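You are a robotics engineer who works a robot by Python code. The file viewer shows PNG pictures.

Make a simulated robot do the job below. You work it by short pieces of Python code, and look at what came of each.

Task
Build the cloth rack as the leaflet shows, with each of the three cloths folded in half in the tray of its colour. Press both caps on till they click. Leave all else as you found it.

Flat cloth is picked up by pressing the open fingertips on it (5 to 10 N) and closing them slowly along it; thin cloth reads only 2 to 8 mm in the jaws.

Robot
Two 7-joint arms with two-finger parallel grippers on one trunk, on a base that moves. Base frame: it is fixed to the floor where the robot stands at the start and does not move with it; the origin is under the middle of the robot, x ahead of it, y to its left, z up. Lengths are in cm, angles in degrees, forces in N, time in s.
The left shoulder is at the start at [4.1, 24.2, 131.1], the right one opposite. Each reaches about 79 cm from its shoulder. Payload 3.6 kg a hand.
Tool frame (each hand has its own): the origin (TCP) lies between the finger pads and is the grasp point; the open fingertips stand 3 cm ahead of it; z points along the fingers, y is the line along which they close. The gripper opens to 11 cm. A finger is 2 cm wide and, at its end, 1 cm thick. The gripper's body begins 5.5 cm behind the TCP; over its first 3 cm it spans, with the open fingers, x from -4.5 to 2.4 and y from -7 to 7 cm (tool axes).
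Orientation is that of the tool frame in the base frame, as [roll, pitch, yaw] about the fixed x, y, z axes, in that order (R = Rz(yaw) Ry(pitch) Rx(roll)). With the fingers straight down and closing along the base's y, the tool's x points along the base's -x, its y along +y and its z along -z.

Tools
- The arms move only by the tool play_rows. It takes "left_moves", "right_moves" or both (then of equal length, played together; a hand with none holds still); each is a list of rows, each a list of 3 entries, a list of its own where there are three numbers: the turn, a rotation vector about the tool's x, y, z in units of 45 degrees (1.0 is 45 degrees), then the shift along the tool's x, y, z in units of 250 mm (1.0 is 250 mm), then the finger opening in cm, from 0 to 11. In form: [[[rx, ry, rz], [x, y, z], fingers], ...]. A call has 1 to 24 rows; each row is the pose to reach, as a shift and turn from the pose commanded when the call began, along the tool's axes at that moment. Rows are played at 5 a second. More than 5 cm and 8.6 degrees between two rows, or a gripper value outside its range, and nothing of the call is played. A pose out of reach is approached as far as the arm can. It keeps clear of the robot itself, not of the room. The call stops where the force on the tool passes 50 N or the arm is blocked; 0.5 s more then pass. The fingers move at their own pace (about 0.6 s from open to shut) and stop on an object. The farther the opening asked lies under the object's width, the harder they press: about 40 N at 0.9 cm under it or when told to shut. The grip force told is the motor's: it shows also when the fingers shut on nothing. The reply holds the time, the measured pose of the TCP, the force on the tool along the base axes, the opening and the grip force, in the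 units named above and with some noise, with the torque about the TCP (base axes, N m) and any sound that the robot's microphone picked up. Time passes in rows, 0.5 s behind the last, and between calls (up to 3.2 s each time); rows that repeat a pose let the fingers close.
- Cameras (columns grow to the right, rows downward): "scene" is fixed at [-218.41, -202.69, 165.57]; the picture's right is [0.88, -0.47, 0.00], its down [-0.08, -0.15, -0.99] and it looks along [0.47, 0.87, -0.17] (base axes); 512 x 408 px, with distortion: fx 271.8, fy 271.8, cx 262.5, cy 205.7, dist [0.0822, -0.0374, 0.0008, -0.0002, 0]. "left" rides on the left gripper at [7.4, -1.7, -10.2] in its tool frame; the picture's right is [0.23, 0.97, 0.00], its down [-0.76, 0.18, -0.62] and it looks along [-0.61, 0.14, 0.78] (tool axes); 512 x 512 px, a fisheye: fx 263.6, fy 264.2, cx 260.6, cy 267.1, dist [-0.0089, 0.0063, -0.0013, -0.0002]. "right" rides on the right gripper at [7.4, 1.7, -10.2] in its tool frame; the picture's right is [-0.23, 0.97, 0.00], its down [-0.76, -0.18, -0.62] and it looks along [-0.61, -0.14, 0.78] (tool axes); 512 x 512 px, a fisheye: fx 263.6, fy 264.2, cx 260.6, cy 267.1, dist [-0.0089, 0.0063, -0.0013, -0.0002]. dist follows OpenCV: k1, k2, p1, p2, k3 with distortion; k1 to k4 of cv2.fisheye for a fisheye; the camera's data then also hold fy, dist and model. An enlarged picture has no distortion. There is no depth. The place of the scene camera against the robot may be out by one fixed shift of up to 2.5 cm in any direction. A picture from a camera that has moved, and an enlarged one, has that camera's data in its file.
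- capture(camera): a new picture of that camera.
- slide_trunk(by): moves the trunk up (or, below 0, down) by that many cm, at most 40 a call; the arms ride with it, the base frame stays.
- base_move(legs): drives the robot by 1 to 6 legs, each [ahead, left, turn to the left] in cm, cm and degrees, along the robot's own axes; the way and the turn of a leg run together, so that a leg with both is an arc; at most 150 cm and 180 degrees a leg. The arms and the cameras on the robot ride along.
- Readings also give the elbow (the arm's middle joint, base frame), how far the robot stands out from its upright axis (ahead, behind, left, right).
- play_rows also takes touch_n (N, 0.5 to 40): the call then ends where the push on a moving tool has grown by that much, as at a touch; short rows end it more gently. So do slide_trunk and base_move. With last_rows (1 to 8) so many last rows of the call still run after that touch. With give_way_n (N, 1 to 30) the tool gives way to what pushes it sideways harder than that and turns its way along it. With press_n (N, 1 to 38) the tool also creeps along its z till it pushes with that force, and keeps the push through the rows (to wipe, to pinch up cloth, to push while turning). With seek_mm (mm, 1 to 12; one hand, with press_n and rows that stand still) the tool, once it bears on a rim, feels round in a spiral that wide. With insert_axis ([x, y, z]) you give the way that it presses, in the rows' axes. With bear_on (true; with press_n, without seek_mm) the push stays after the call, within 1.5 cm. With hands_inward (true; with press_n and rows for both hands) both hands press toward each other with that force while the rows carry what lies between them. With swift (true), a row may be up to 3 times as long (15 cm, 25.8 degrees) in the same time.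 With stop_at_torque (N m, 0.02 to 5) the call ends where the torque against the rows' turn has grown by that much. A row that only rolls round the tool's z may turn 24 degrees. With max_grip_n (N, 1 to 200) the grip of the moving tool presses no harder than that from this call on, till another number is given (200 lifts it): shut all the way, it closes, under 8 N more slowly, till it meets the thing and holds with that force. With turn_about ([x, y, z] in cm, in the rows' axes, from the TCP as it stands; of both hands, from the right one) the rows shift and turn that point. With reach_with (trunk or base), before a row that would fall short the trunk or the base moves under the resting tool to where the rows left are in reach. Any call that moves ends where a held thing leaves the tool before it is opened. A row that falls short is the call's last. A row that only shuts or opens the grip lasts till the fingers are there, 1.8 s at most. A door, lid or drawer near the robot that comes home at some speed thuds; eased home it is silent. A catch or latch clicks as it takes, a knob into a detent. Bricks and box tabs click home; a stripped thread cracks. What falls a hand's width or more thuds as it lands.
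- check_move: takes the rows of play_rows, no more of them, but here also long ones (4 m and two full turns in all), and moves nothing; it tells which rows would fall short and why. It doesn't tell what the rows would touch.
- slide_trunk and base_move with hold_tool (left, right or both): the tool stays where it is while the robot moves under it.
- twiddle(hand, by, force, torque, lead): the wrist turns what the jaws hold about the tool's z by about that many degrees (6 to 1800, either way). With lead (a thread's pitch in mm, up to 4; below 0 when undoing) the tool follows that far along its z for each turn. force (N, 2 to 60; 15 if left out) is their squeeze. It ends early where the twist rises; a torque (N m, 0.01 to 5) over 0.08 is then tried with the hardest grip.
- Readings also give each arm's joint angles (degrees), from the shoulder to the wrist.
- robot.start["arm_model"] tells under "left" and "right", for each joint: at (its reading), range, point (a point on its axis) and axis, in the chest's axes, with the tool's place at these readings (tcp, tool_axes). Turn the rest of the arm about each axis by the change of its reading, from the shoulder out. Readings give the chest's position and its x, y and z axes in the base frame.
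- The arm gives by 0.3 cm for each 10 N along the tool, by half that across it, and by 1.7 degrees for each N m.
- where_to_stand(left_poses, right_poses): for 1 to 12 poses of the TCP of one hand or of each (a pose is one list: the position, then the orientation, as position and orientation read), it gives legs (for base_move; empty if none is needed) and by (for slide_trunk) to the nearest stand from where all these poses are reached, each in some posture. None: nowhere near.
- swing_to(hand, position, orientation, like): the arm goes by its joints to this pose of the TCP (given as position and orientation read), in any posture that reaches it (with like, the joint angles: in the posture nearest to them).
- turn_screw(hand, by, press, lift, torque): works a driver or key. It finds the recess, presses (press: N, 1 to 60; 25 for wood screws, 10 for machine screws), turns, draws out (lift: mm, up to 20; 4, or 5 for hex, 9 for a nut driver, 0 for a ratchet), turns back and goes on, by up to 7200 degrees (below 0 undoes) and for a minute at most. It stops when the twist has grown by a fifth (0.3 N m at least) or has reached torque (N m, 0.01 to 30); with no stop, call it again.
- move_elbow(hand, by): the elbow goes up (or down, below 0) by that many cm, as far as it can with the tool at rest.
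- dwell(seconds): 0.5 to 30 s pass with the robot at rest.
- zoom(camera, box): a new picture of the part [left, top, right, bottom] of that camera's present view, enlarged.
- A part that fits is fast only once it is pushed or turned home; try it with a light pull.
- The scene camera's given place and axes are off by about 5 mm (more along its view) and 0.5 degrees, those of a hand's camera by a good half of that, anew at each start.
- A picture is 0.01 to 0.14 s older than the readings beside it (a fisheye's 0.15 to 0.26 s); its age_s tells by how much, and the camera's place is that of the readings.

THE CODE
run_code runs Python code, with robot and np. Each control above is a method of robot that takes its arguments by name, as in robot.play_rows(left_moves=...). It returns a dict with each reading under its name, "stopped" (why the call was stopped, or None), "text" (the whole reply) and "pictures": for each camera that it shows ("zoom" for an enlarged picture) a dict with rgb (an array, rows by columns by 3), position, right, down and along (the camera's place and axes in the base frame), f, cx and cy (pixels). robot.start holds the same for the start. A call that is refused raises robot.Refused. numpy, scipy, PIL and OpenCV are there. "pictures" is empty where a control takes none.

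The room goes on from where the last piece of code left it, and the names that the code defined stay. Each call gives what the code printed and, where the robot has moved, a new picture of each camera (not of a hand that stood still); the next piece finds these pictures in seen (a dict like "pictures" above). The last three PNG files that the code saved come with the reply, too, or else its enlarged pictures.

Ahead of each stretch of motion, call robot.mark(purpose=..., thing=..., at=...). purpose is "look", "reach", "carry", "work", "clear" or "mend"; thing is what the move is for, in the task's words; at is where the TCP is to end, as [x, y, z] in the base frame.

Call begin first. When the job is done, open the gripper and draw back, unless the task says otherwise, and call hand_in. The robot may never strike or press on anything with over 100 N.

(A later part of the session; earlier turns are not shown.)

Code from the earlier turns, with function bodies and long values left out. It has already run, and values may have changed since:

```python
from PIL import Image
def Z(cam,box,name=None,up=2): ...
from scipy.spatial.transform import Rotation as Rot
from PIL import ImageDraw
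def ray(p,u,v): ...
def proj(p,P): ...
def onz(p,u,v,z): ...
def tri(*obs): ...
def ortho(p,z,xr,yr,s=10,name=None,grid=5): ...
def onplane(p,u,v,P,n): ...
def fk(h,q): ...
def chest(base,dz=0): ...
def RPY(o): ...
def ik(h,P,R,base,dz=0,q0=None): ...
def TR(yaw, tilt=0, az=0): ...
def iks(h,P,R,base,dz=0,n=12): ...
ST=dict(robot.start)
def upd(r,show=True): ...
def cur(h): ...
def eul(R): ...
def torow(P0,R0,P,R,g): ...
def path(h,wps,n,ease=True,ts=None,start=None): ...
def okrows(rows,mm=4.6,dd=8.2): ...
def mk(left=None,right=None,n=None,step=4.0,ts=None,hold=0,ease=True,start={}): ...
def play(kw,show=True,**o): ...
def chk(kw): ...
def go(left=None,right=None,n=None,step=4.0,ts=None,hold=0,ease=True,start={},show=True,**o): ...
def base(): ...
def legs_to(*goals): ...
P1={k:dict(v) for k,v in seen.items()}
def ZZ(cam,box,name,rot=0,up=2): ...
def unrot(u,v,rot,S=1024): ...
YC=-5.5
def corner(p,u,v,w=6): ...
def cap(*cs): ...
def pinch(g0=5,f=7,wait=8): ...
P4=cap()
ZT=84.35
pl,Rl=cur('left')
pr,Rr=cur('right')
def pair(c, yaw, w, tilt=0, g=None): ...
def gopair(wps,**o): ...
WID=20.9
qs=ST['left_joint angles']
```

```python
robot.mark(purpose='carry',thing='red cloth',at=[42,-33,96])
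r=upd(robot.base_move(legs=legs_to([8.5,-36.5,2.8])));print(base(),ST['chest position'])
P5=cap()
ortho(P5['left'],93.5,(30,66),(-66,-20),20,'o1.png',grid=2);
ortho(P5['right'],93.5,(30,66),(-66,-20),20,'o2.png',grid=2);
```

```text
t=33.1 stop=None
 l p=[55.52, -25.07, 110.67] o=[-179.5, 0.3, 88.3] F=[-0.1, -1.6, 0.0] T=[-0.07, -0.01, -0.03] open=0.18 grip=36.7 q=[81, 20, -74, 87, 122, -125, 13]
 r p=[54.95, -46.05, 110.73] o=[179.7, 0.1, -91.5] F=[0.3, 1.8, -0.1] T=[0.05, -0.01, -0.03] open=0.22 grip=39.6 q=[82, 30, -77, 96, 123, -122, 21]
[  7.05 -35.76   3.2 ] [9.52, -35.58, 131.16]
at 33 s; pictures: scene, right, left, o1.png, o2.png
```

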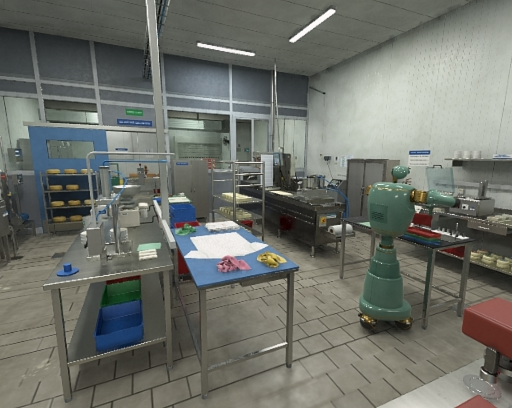

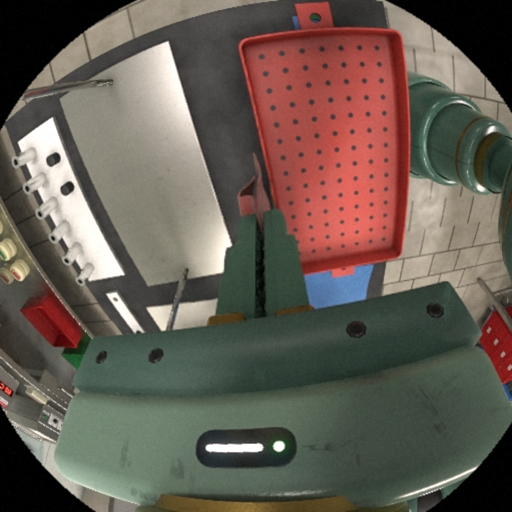

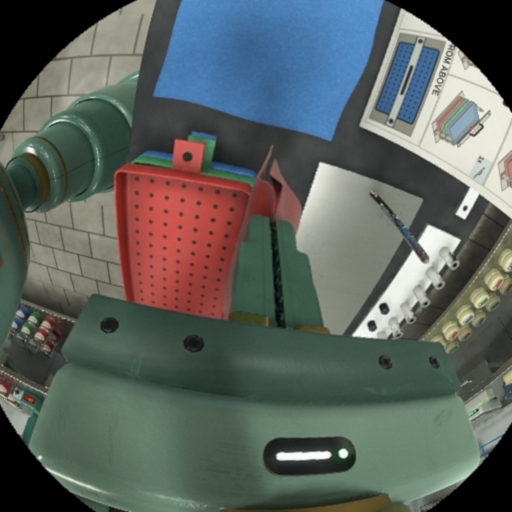

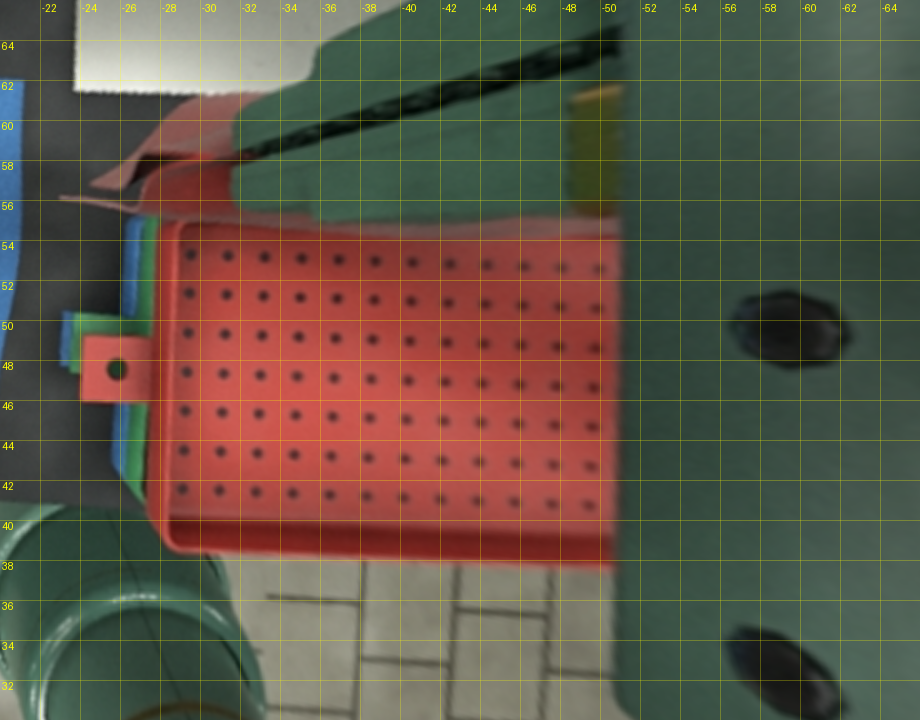

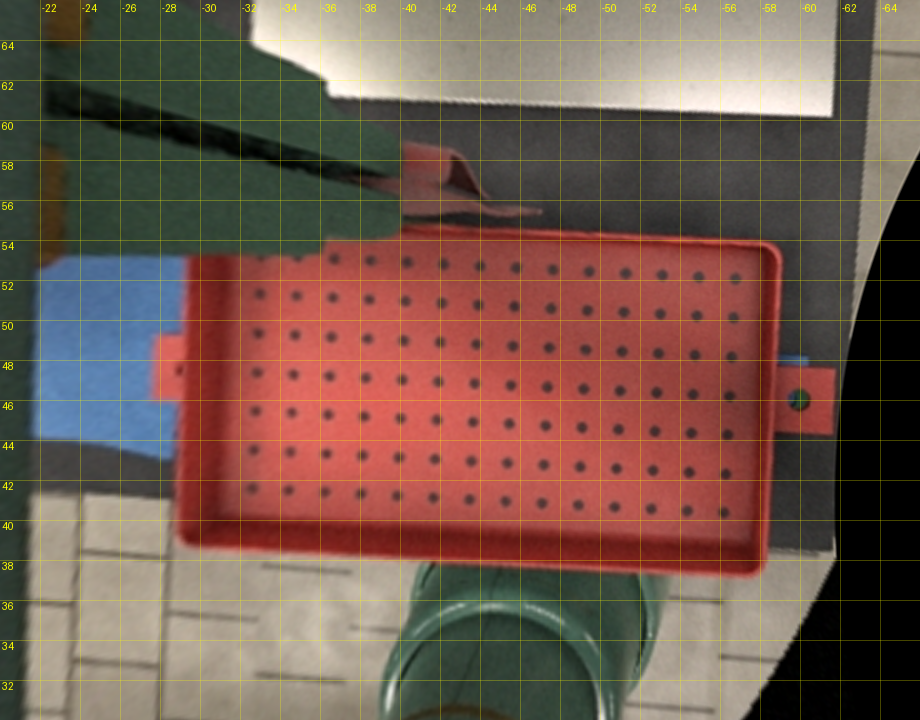

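```python
from scipy import ndimage as ndi
def Rz(a): return Rot.from_euler('z',a,degrees=True).as_matrix()
GI=np.array([(i-3,j-6.5) for i in range(7) for j in range(14)],float)
def finddots(p,C,R,pitch,mask=None,rad=0.55):
    g=p['rgb'].astype(float).max(2);out=[]
    for k,(i,j) in enumerate(GI):
        P=C+R@np.array([i*pitch[0],j*pitch[1],0])
        if (P-p['position'])@p['along']<=0: continue
        uv=proj(p,P);J=np.stack([proj(p,P+R[:,0]*.1)-uv,proj(p,P+R[:,1]*.1)-uv],1)*10
        a=np.linspace(-1,1,33)*0.8;A,B=np.meshgrid(a,a,indexing='ij');c=np.zeros(2);ok=True
        for it in range(4):
            U=uv[0]+J[0,0]*(A+c[0])+J[0,1]*(B+c[1]);V=uv[1]+J[1,0]*(A+c[0])+J[1,1]*(B+c[1])
            if U.min()<1 or V.min()<1 or U.max()>g.shape[1]-2 or V.max()>g.shape[0]-2: ok=False;break
            w=ndi.map_coordinates(g,[V,U],order=1);rr=np.hypot(A,B)
            ring=w[(rr>0.5)&(rr<0.7)];bg=np.median(ring);d=np.clip(bg-w,0,None)*(rr<(0.8 if it==0 else 0.45))
            if d.max()<0.15*bg: ok=False;break
            d=np.clip(d-0.35*d.max(),0,None);c=c+np.array([(d*A).sum(),(d*B).sum()])/d.sum()
        if ok and ring.std()<0.07*bg and np.hypot(*c)<0.8: out.append((k,*(uv+J@c)))
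    return np.array(out)
Zl=Z('left',[105,130,275,330]);Zr=Z('right',[220,0,430,290])
C0=np.array([46.2,-43.7,90.7]);R0_=Rz(-2.6)
dl=finddots(Zl,C0,R0_,(2.15,2.0));dr=finddots(Zr,C0,R0_,(2.15,2.0));print(len(dl),len(dr))
def show(p,pts,name,up=2):
    im=Image.fromarray(p['rgb']).resize((p['rgb'].shape[1]*up,p['rgb'].shape[0]*up),Image.LANCZOS);d=ImageDraw.Draw(im)
    for u,v in pts:
        u=(u+.5)*up-.5;v=(v+.5)*up-.5;d.line([(u-4,v),(u+4,v)],fill=(255,255,0));d.line([(u,v-4),(u,v+4)],fill=(255,255,0))
    im.save(name)
show(Zl,dl[:,1:],'z1.png');show(Zr,dr[:,1:],'z2.png')
X=[];K=[];E=[]
for a in dl:
    m=dr[dr[:,0]==a[0]]
    if len(m):
        x,e=tri((Zl,*a[1:]),(Zr,*m[0,1:]));X.append(x);K.append(int(a[0]));E.append(e[0])
X=np.array(X);A=np.c_[GI[K],np.ones(len(K))];s=np.linalg.lstsq(A,X,rcond=None)[0]
with np.printoptions(precision=3): print(s,np.abs(A@s-X).max(0),np.mean(E))
```

```text
81 95
[[  2.144  -0.092  -0.008]
 [  0.079   2.007  -0.032]
 [ 46.233 -43.811  90.904]] [0.053 0.058 0.049] 0.05308641975308643
at 34 s; pictures: z1.png, z2.png
```

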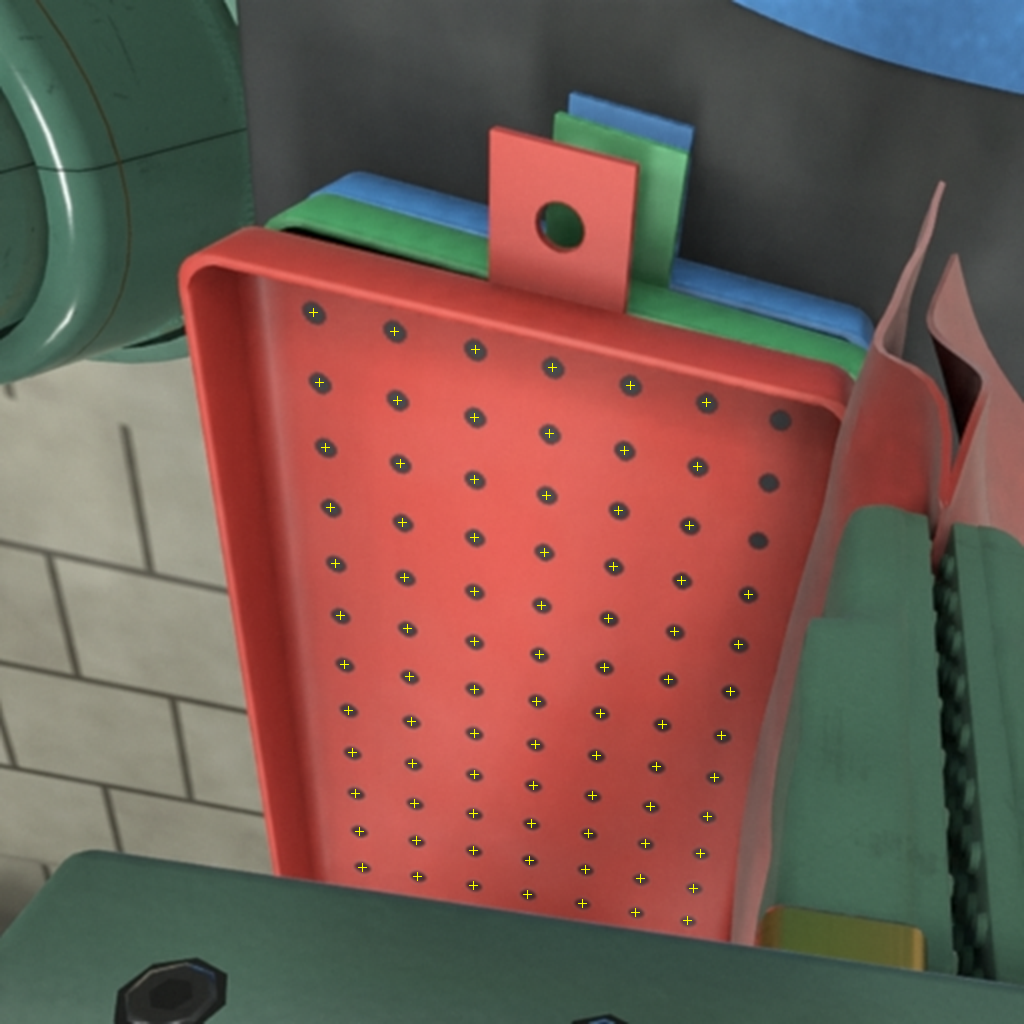

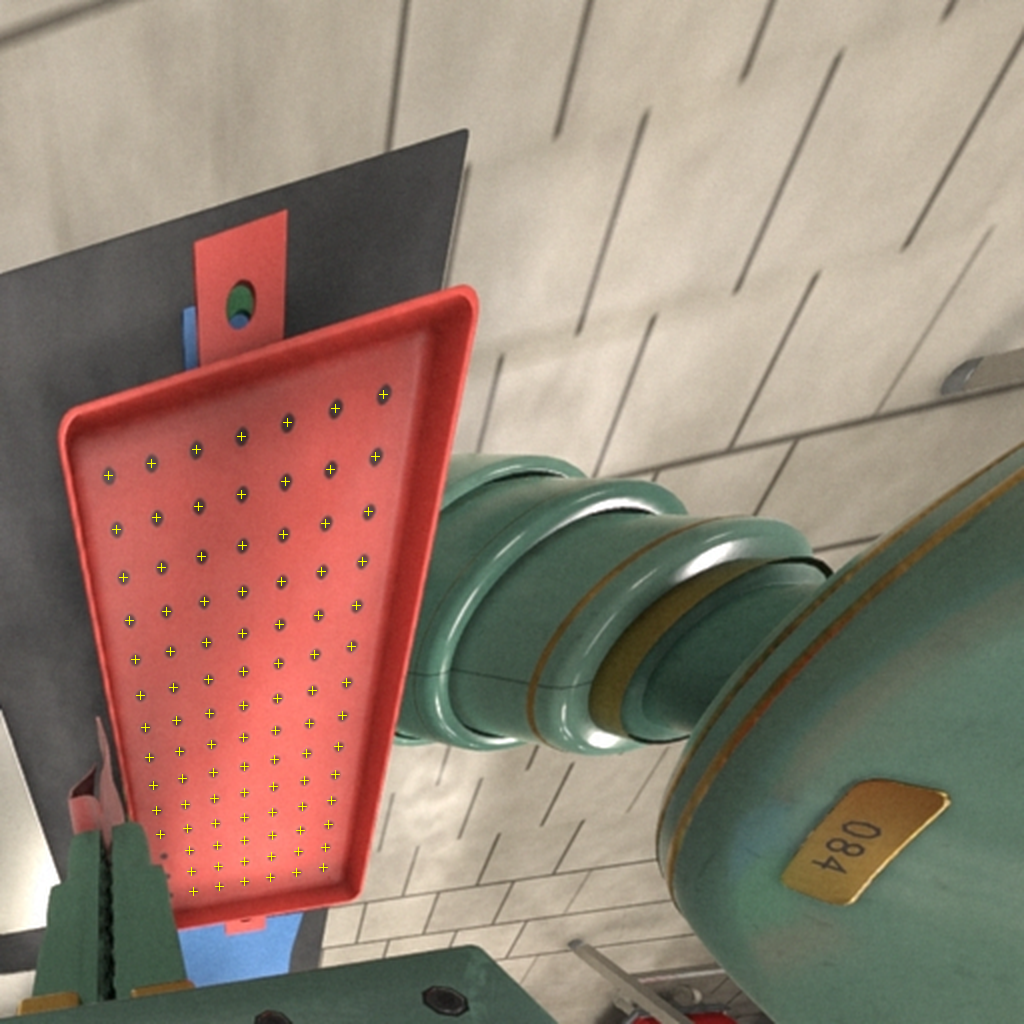

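```python
V5={'r_postR':Z('right',[10,40,150,180]),'r_postL':Z('right',[130,230,240,340]),'r_parts':Z('right',[0,110,140,300]),'l_post':Z('left',[350,170,470,290]),'l_parts':Z('left',[345,215,485,355]),'Zl':Zl,'Zr':Zr}
def lay(C,yaw,zf,pts,**o):
    wps=[]
    for s,h,t in pts:
        tip=np.array([C[0],C[1],zf+h])+Rz(yaw)@np.array([s,0,0])
        wps.append((tip-3*TR(0,t,yaw)[:,2],yaw,WID,t))
    return gopair(wps,**o)
CT=[46.23,-43.8];YT=-2.35
robot.mark(purpose='carry',thing='red cloth',at=[41.0,-33.2,95.1])
r=lay(CT,YT,90.9,[(11.2,15.5,0),(10.6,13.2,0),(7.0,11.6,3),(3.4,9.1,8),(-0.5,5.6,14),(-3.0,3.0,18),(-4.6,1.5,20)],n=24)
```

```text
t=39.3 stop=None
 l p=[40.95, -33.23, 95.25] o=[160.1, 0.0, 87.5] F=[-0.3, -0.4, 0.1] T=[-0.05, 0.0, -0.03] open=0.18 grip=36.1 q=[60, 16, -94, 115, 73, -114, 40]
 r p=[40.06, -54.01, 95.22] o=[-160.1, 0.2, -92.1] F=[0.5, 0.3, 0.0] T=[0.06, 0.09, 0.03] open=0.24 grip=40.0 q=[46, 53, -82, 136, 62, -105, 30]
  | left joints allow a turn about the tool's z of: [220.0, -170.0]
  | right joints allow a turn about the tool's z of: [200.0, -230.0]
at 39 s; pictures: scene, right, left, 054_zoom.png, 055_zoom.png, 056_zoom.png
```

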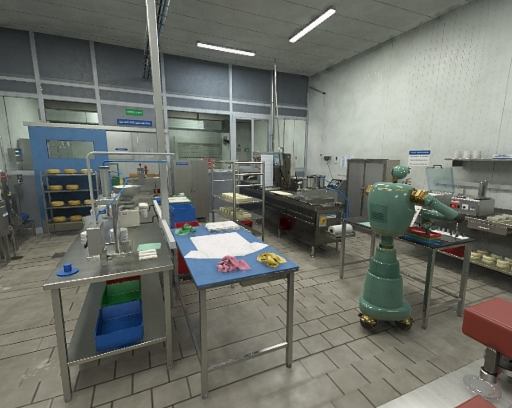

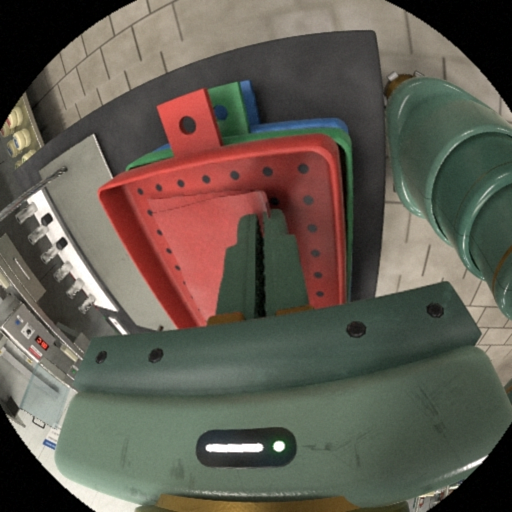

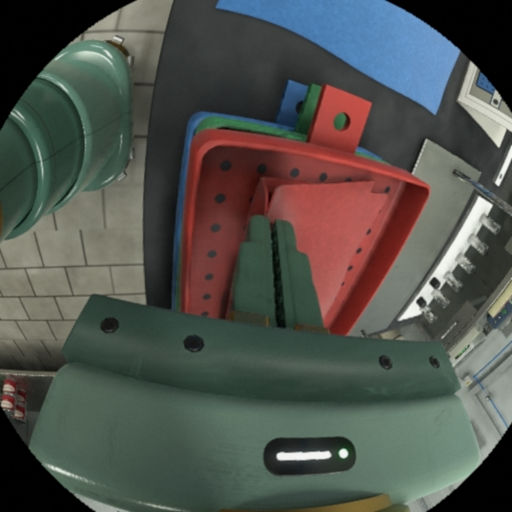

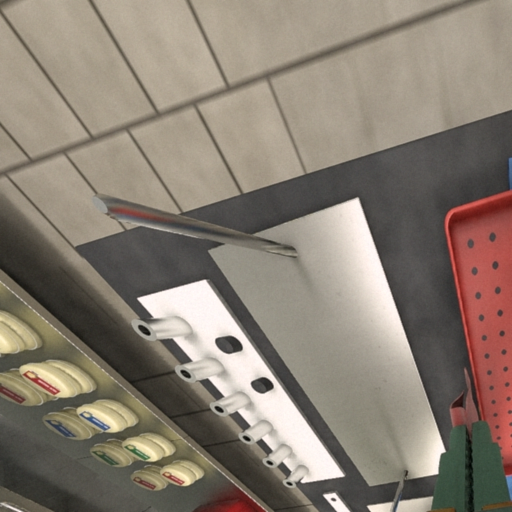

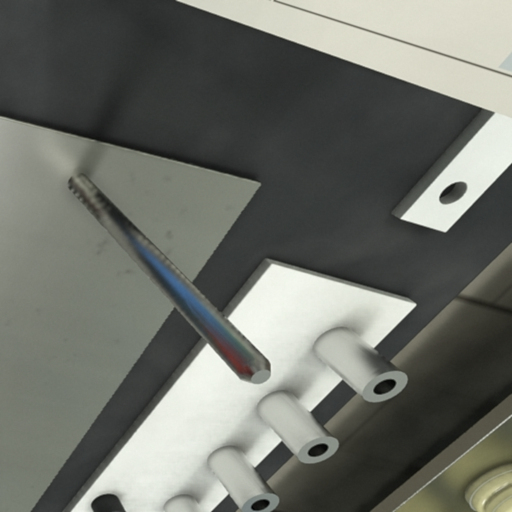

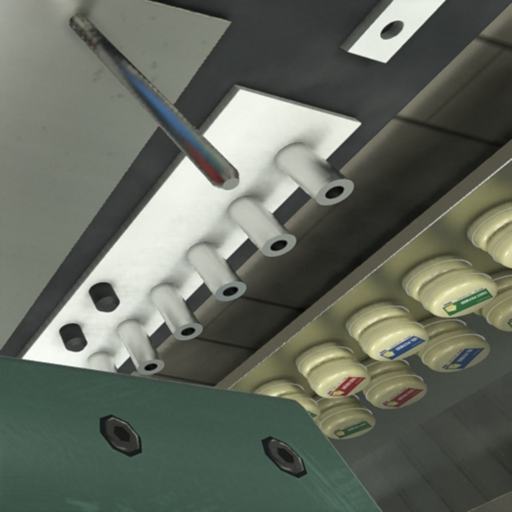

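```python
P6=cap()
a1=ZZ('left',[180,80,440,340],'z1.png')
a2=ZZ('right',[95,80,355,340],'z2.png')
V6={'Zl':a1,'Zr':a2}
```

```text
at 39 s; pictures: z1.png, z2.png
```

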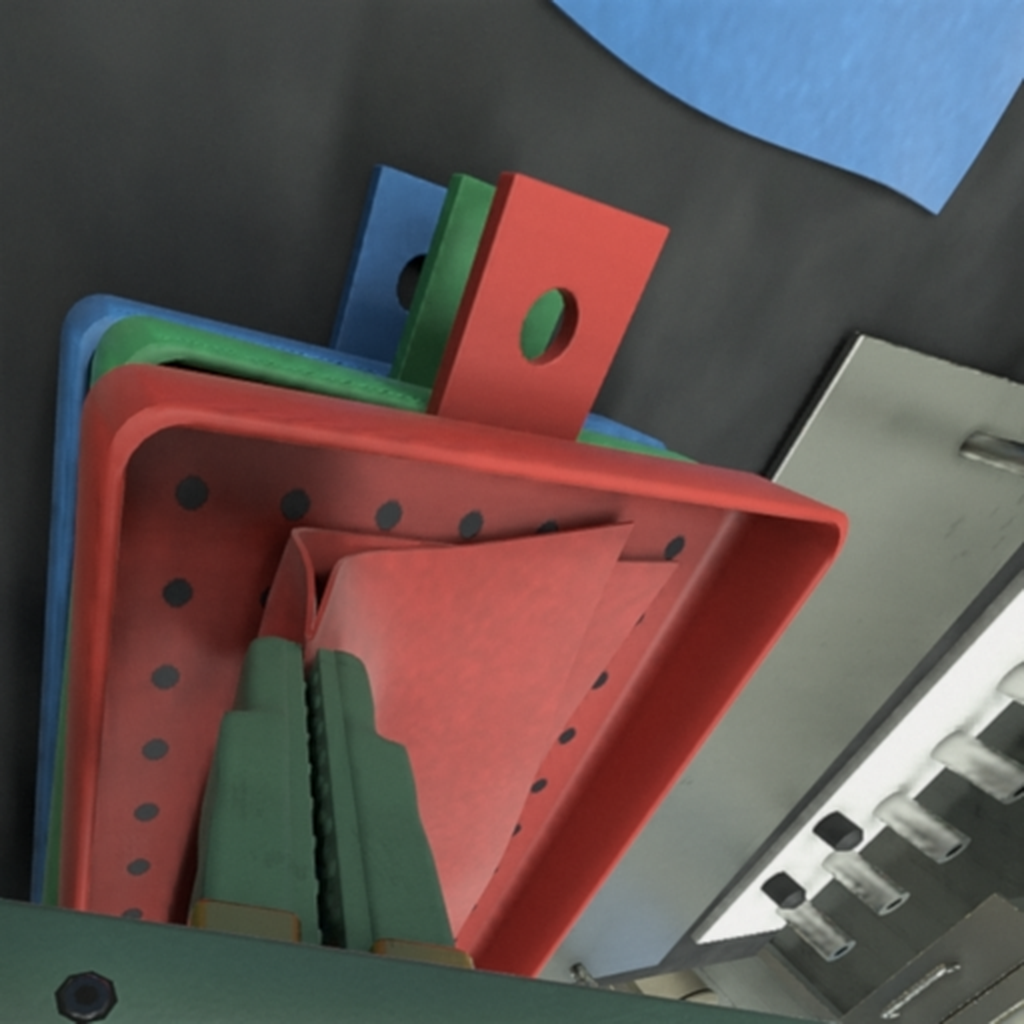

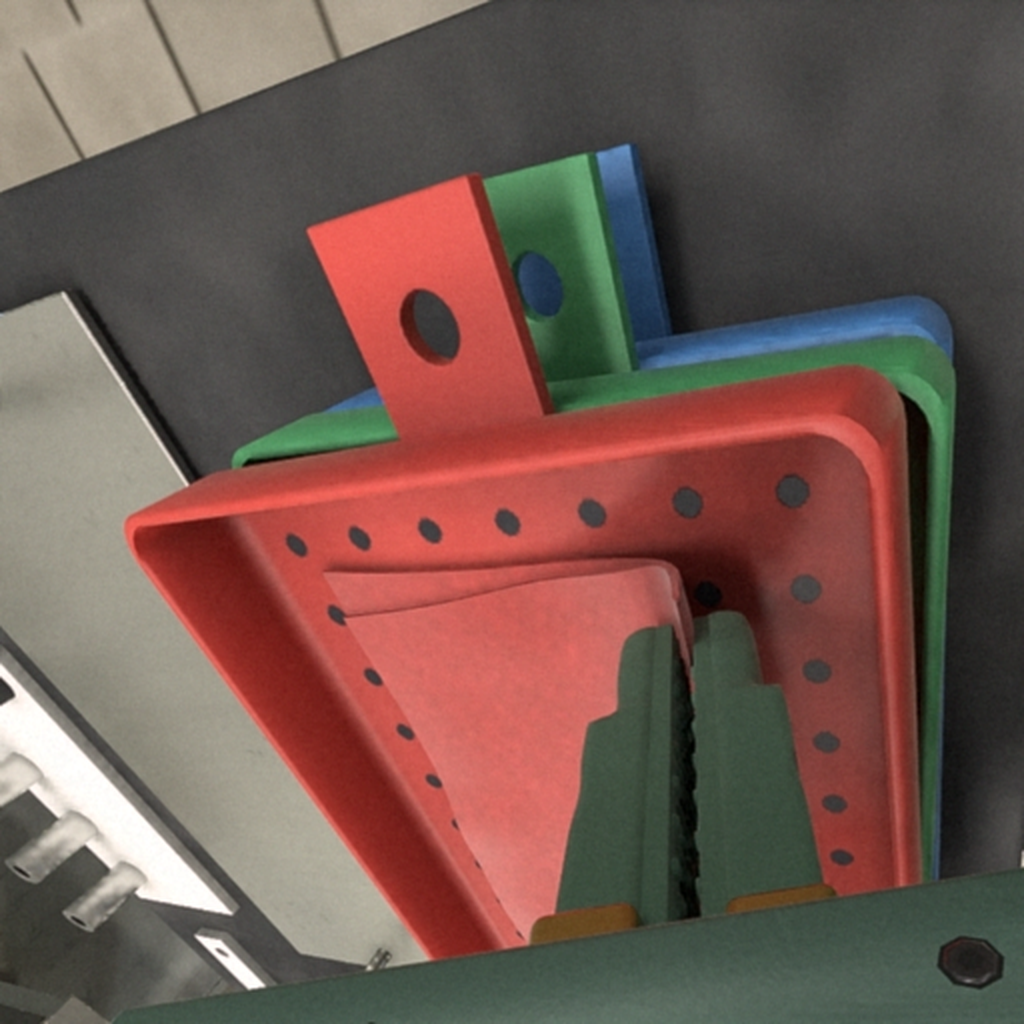

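```python
pl,Rl=cur('left');pr,Rr=cur('right')
robot.mark(purpose='clear',thing='red cloth',at=(pr-4*Rr[:,2]).tolist())
rows=[[[0,0,0],[0,0,0],1.6]]*2
r=play(dict(left_moves=rows,right_moves=rows),show=False)
G=np.array([*CT,0])+Rz(YT)@np.array([-8.4,-4.5,0])
robot.mark(purpose='reach',thing='red tray',at=[G[0],G[1],94.8])
kw=mk(left=[(pl-2*Rl[:,2],Rl,1.6),(pl-5*Rl[:,2]+[0,0,1],Rl,2.5),([56,-17,110],TR(88),2.5)],
      right=[(pr-2*Rr[:,2],Rr,1.6),(pr-4.5*Rr[:,2]+[0,0,0.5],Rr,2.5),([G[0],G[1],99.5],TR(-90+YT),2.5)],n=14,ts=[0,.15,.33,1])
r=play(kw)
```

```text
t=43.5 stop=None
 l p=[55.94, -16.94, 110.05] o=[179.8, -0.1, 88.3] F=[-0.1, 0.2, 0.2] T=[-0.03, -0.01, 0.0] open=2.51 grip=0.0 q=[77, 31, -69, 91, 121, -127, 6]
 r p=[37.64, -47.95, 99.45] o=[-179.6, -0.1, -92.6] F=[0.3, -0.2, 0.0] T=[0.03, 0.03, 0.0] open=2.46 grip=0.0 q=[59, 41, -82, 131, 100, -118, 42]
  | left joints allow a turn about the tool's z of: [200.0, -200.0]
  | right joints allow a turn about the tool's z of: [130.0, -220.0]
at 44 s; pictures: scene, right, left
```

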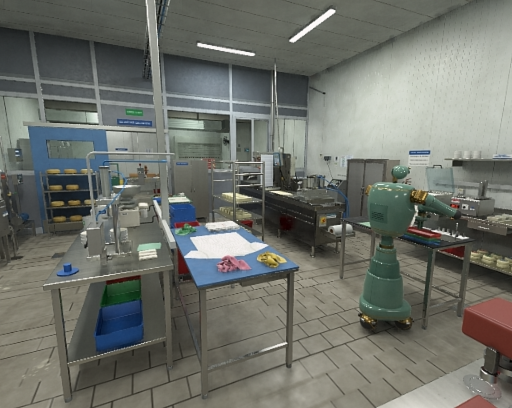

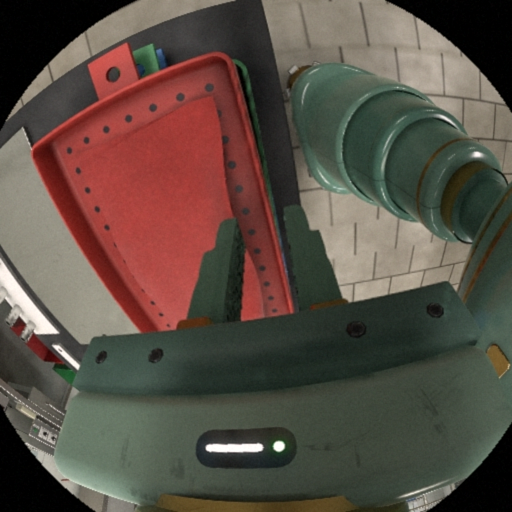

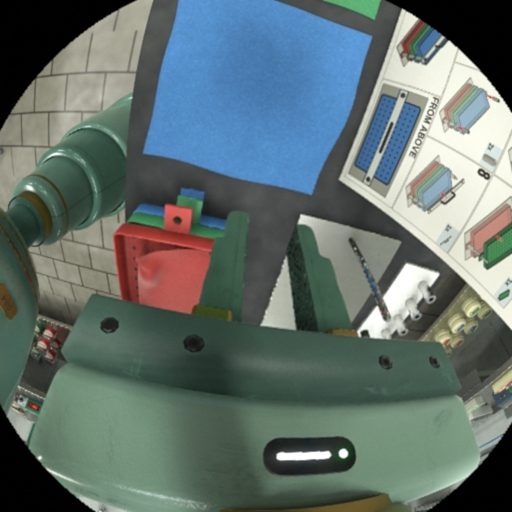

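```python
P7=cap()
a1=ZZ('left',[110,185,240,315],'z1.png')
a2=ZZ('right',[40,30,320,330],'z2.png')
a3=ZZ('left',[320,220,430,330],'z3.png')
V7={'Zl':a1,'Zr':a2,'l_post':a3}
```

```text
at 44 s; pictures: z1.png, z2.png, z3.png
```

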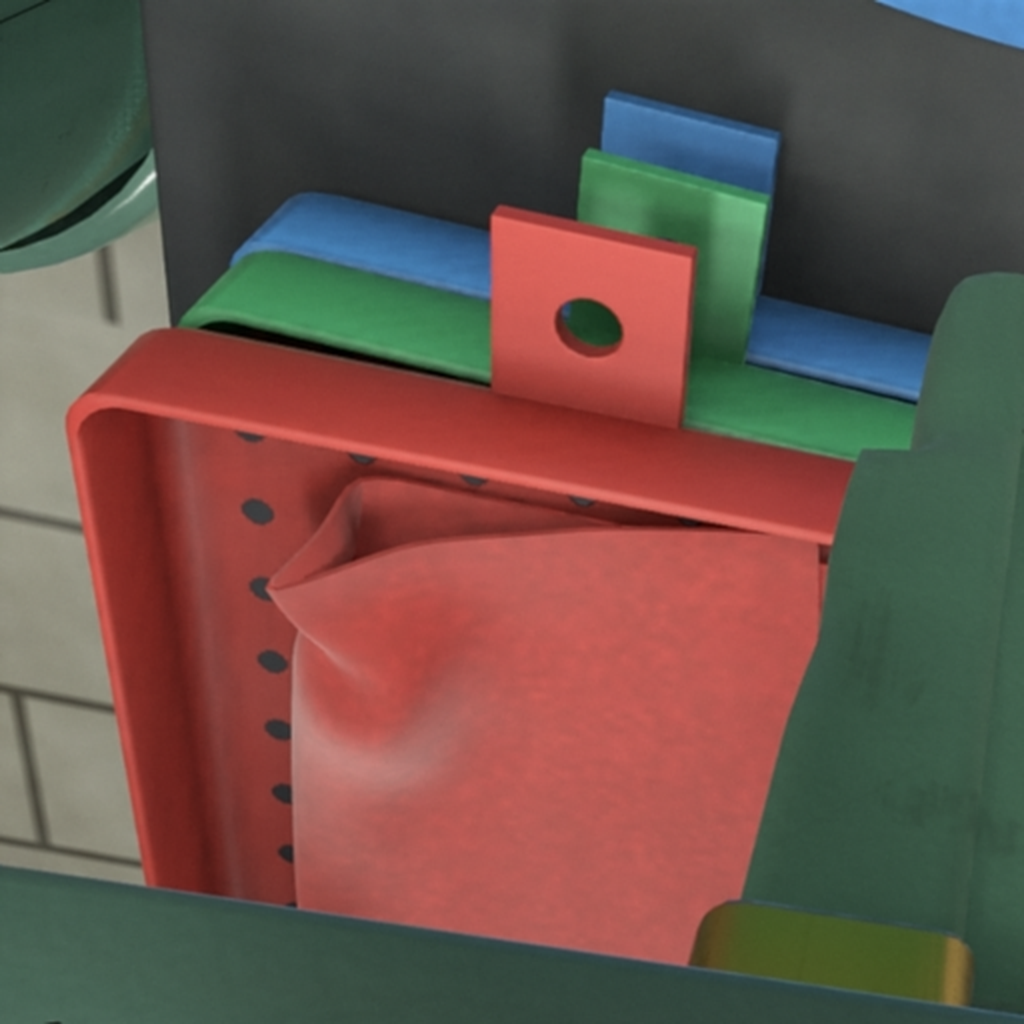

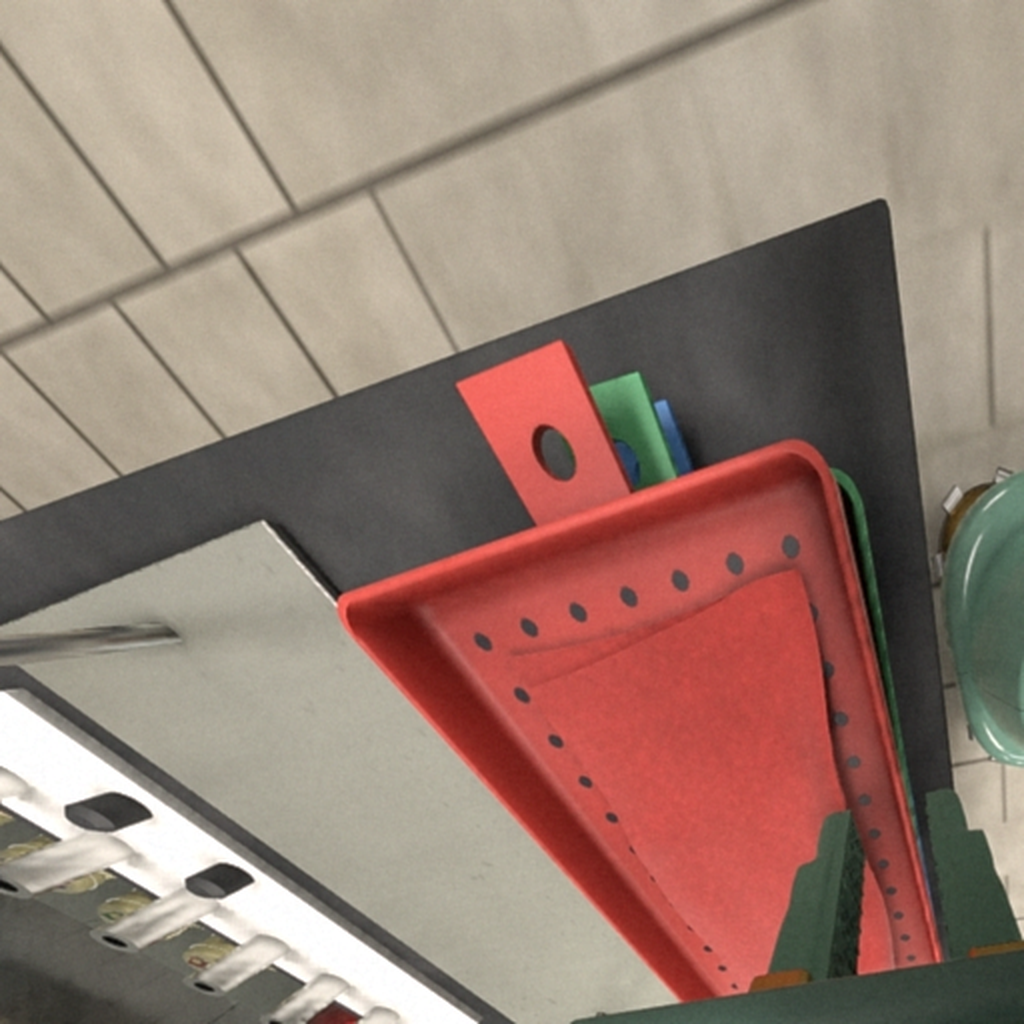

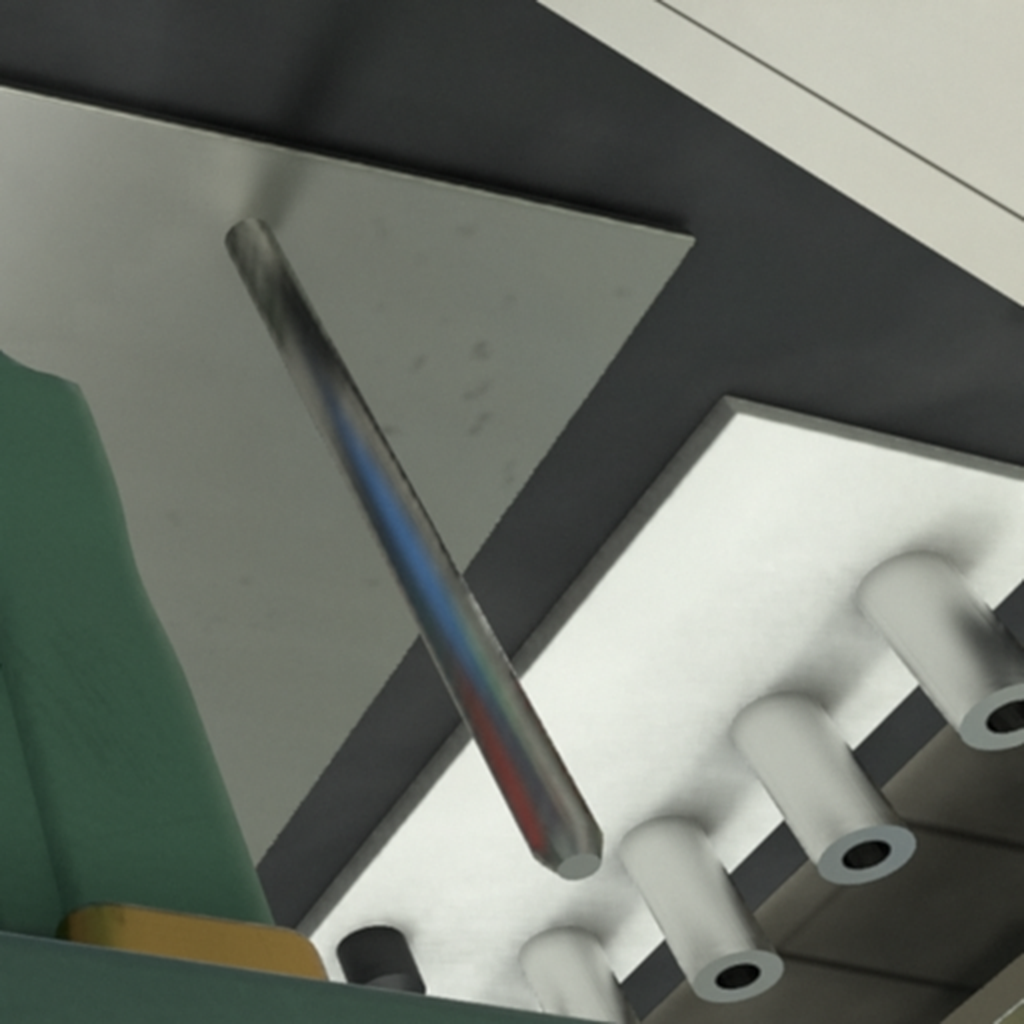

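```python
def save(p,name,up=2):
    im=Image.fromarray(p['rgb']);im.resize((im.width*up,im.height*up),Image.LANCZOS).save(name)
save(V5['r_postR'],'z1.png');save(V5['r_postL'],'z2.png');save(V5['l_post'],'z3.png')
```

```text
at 44 s; pictures: z1.png, z2.png, z3.png
```

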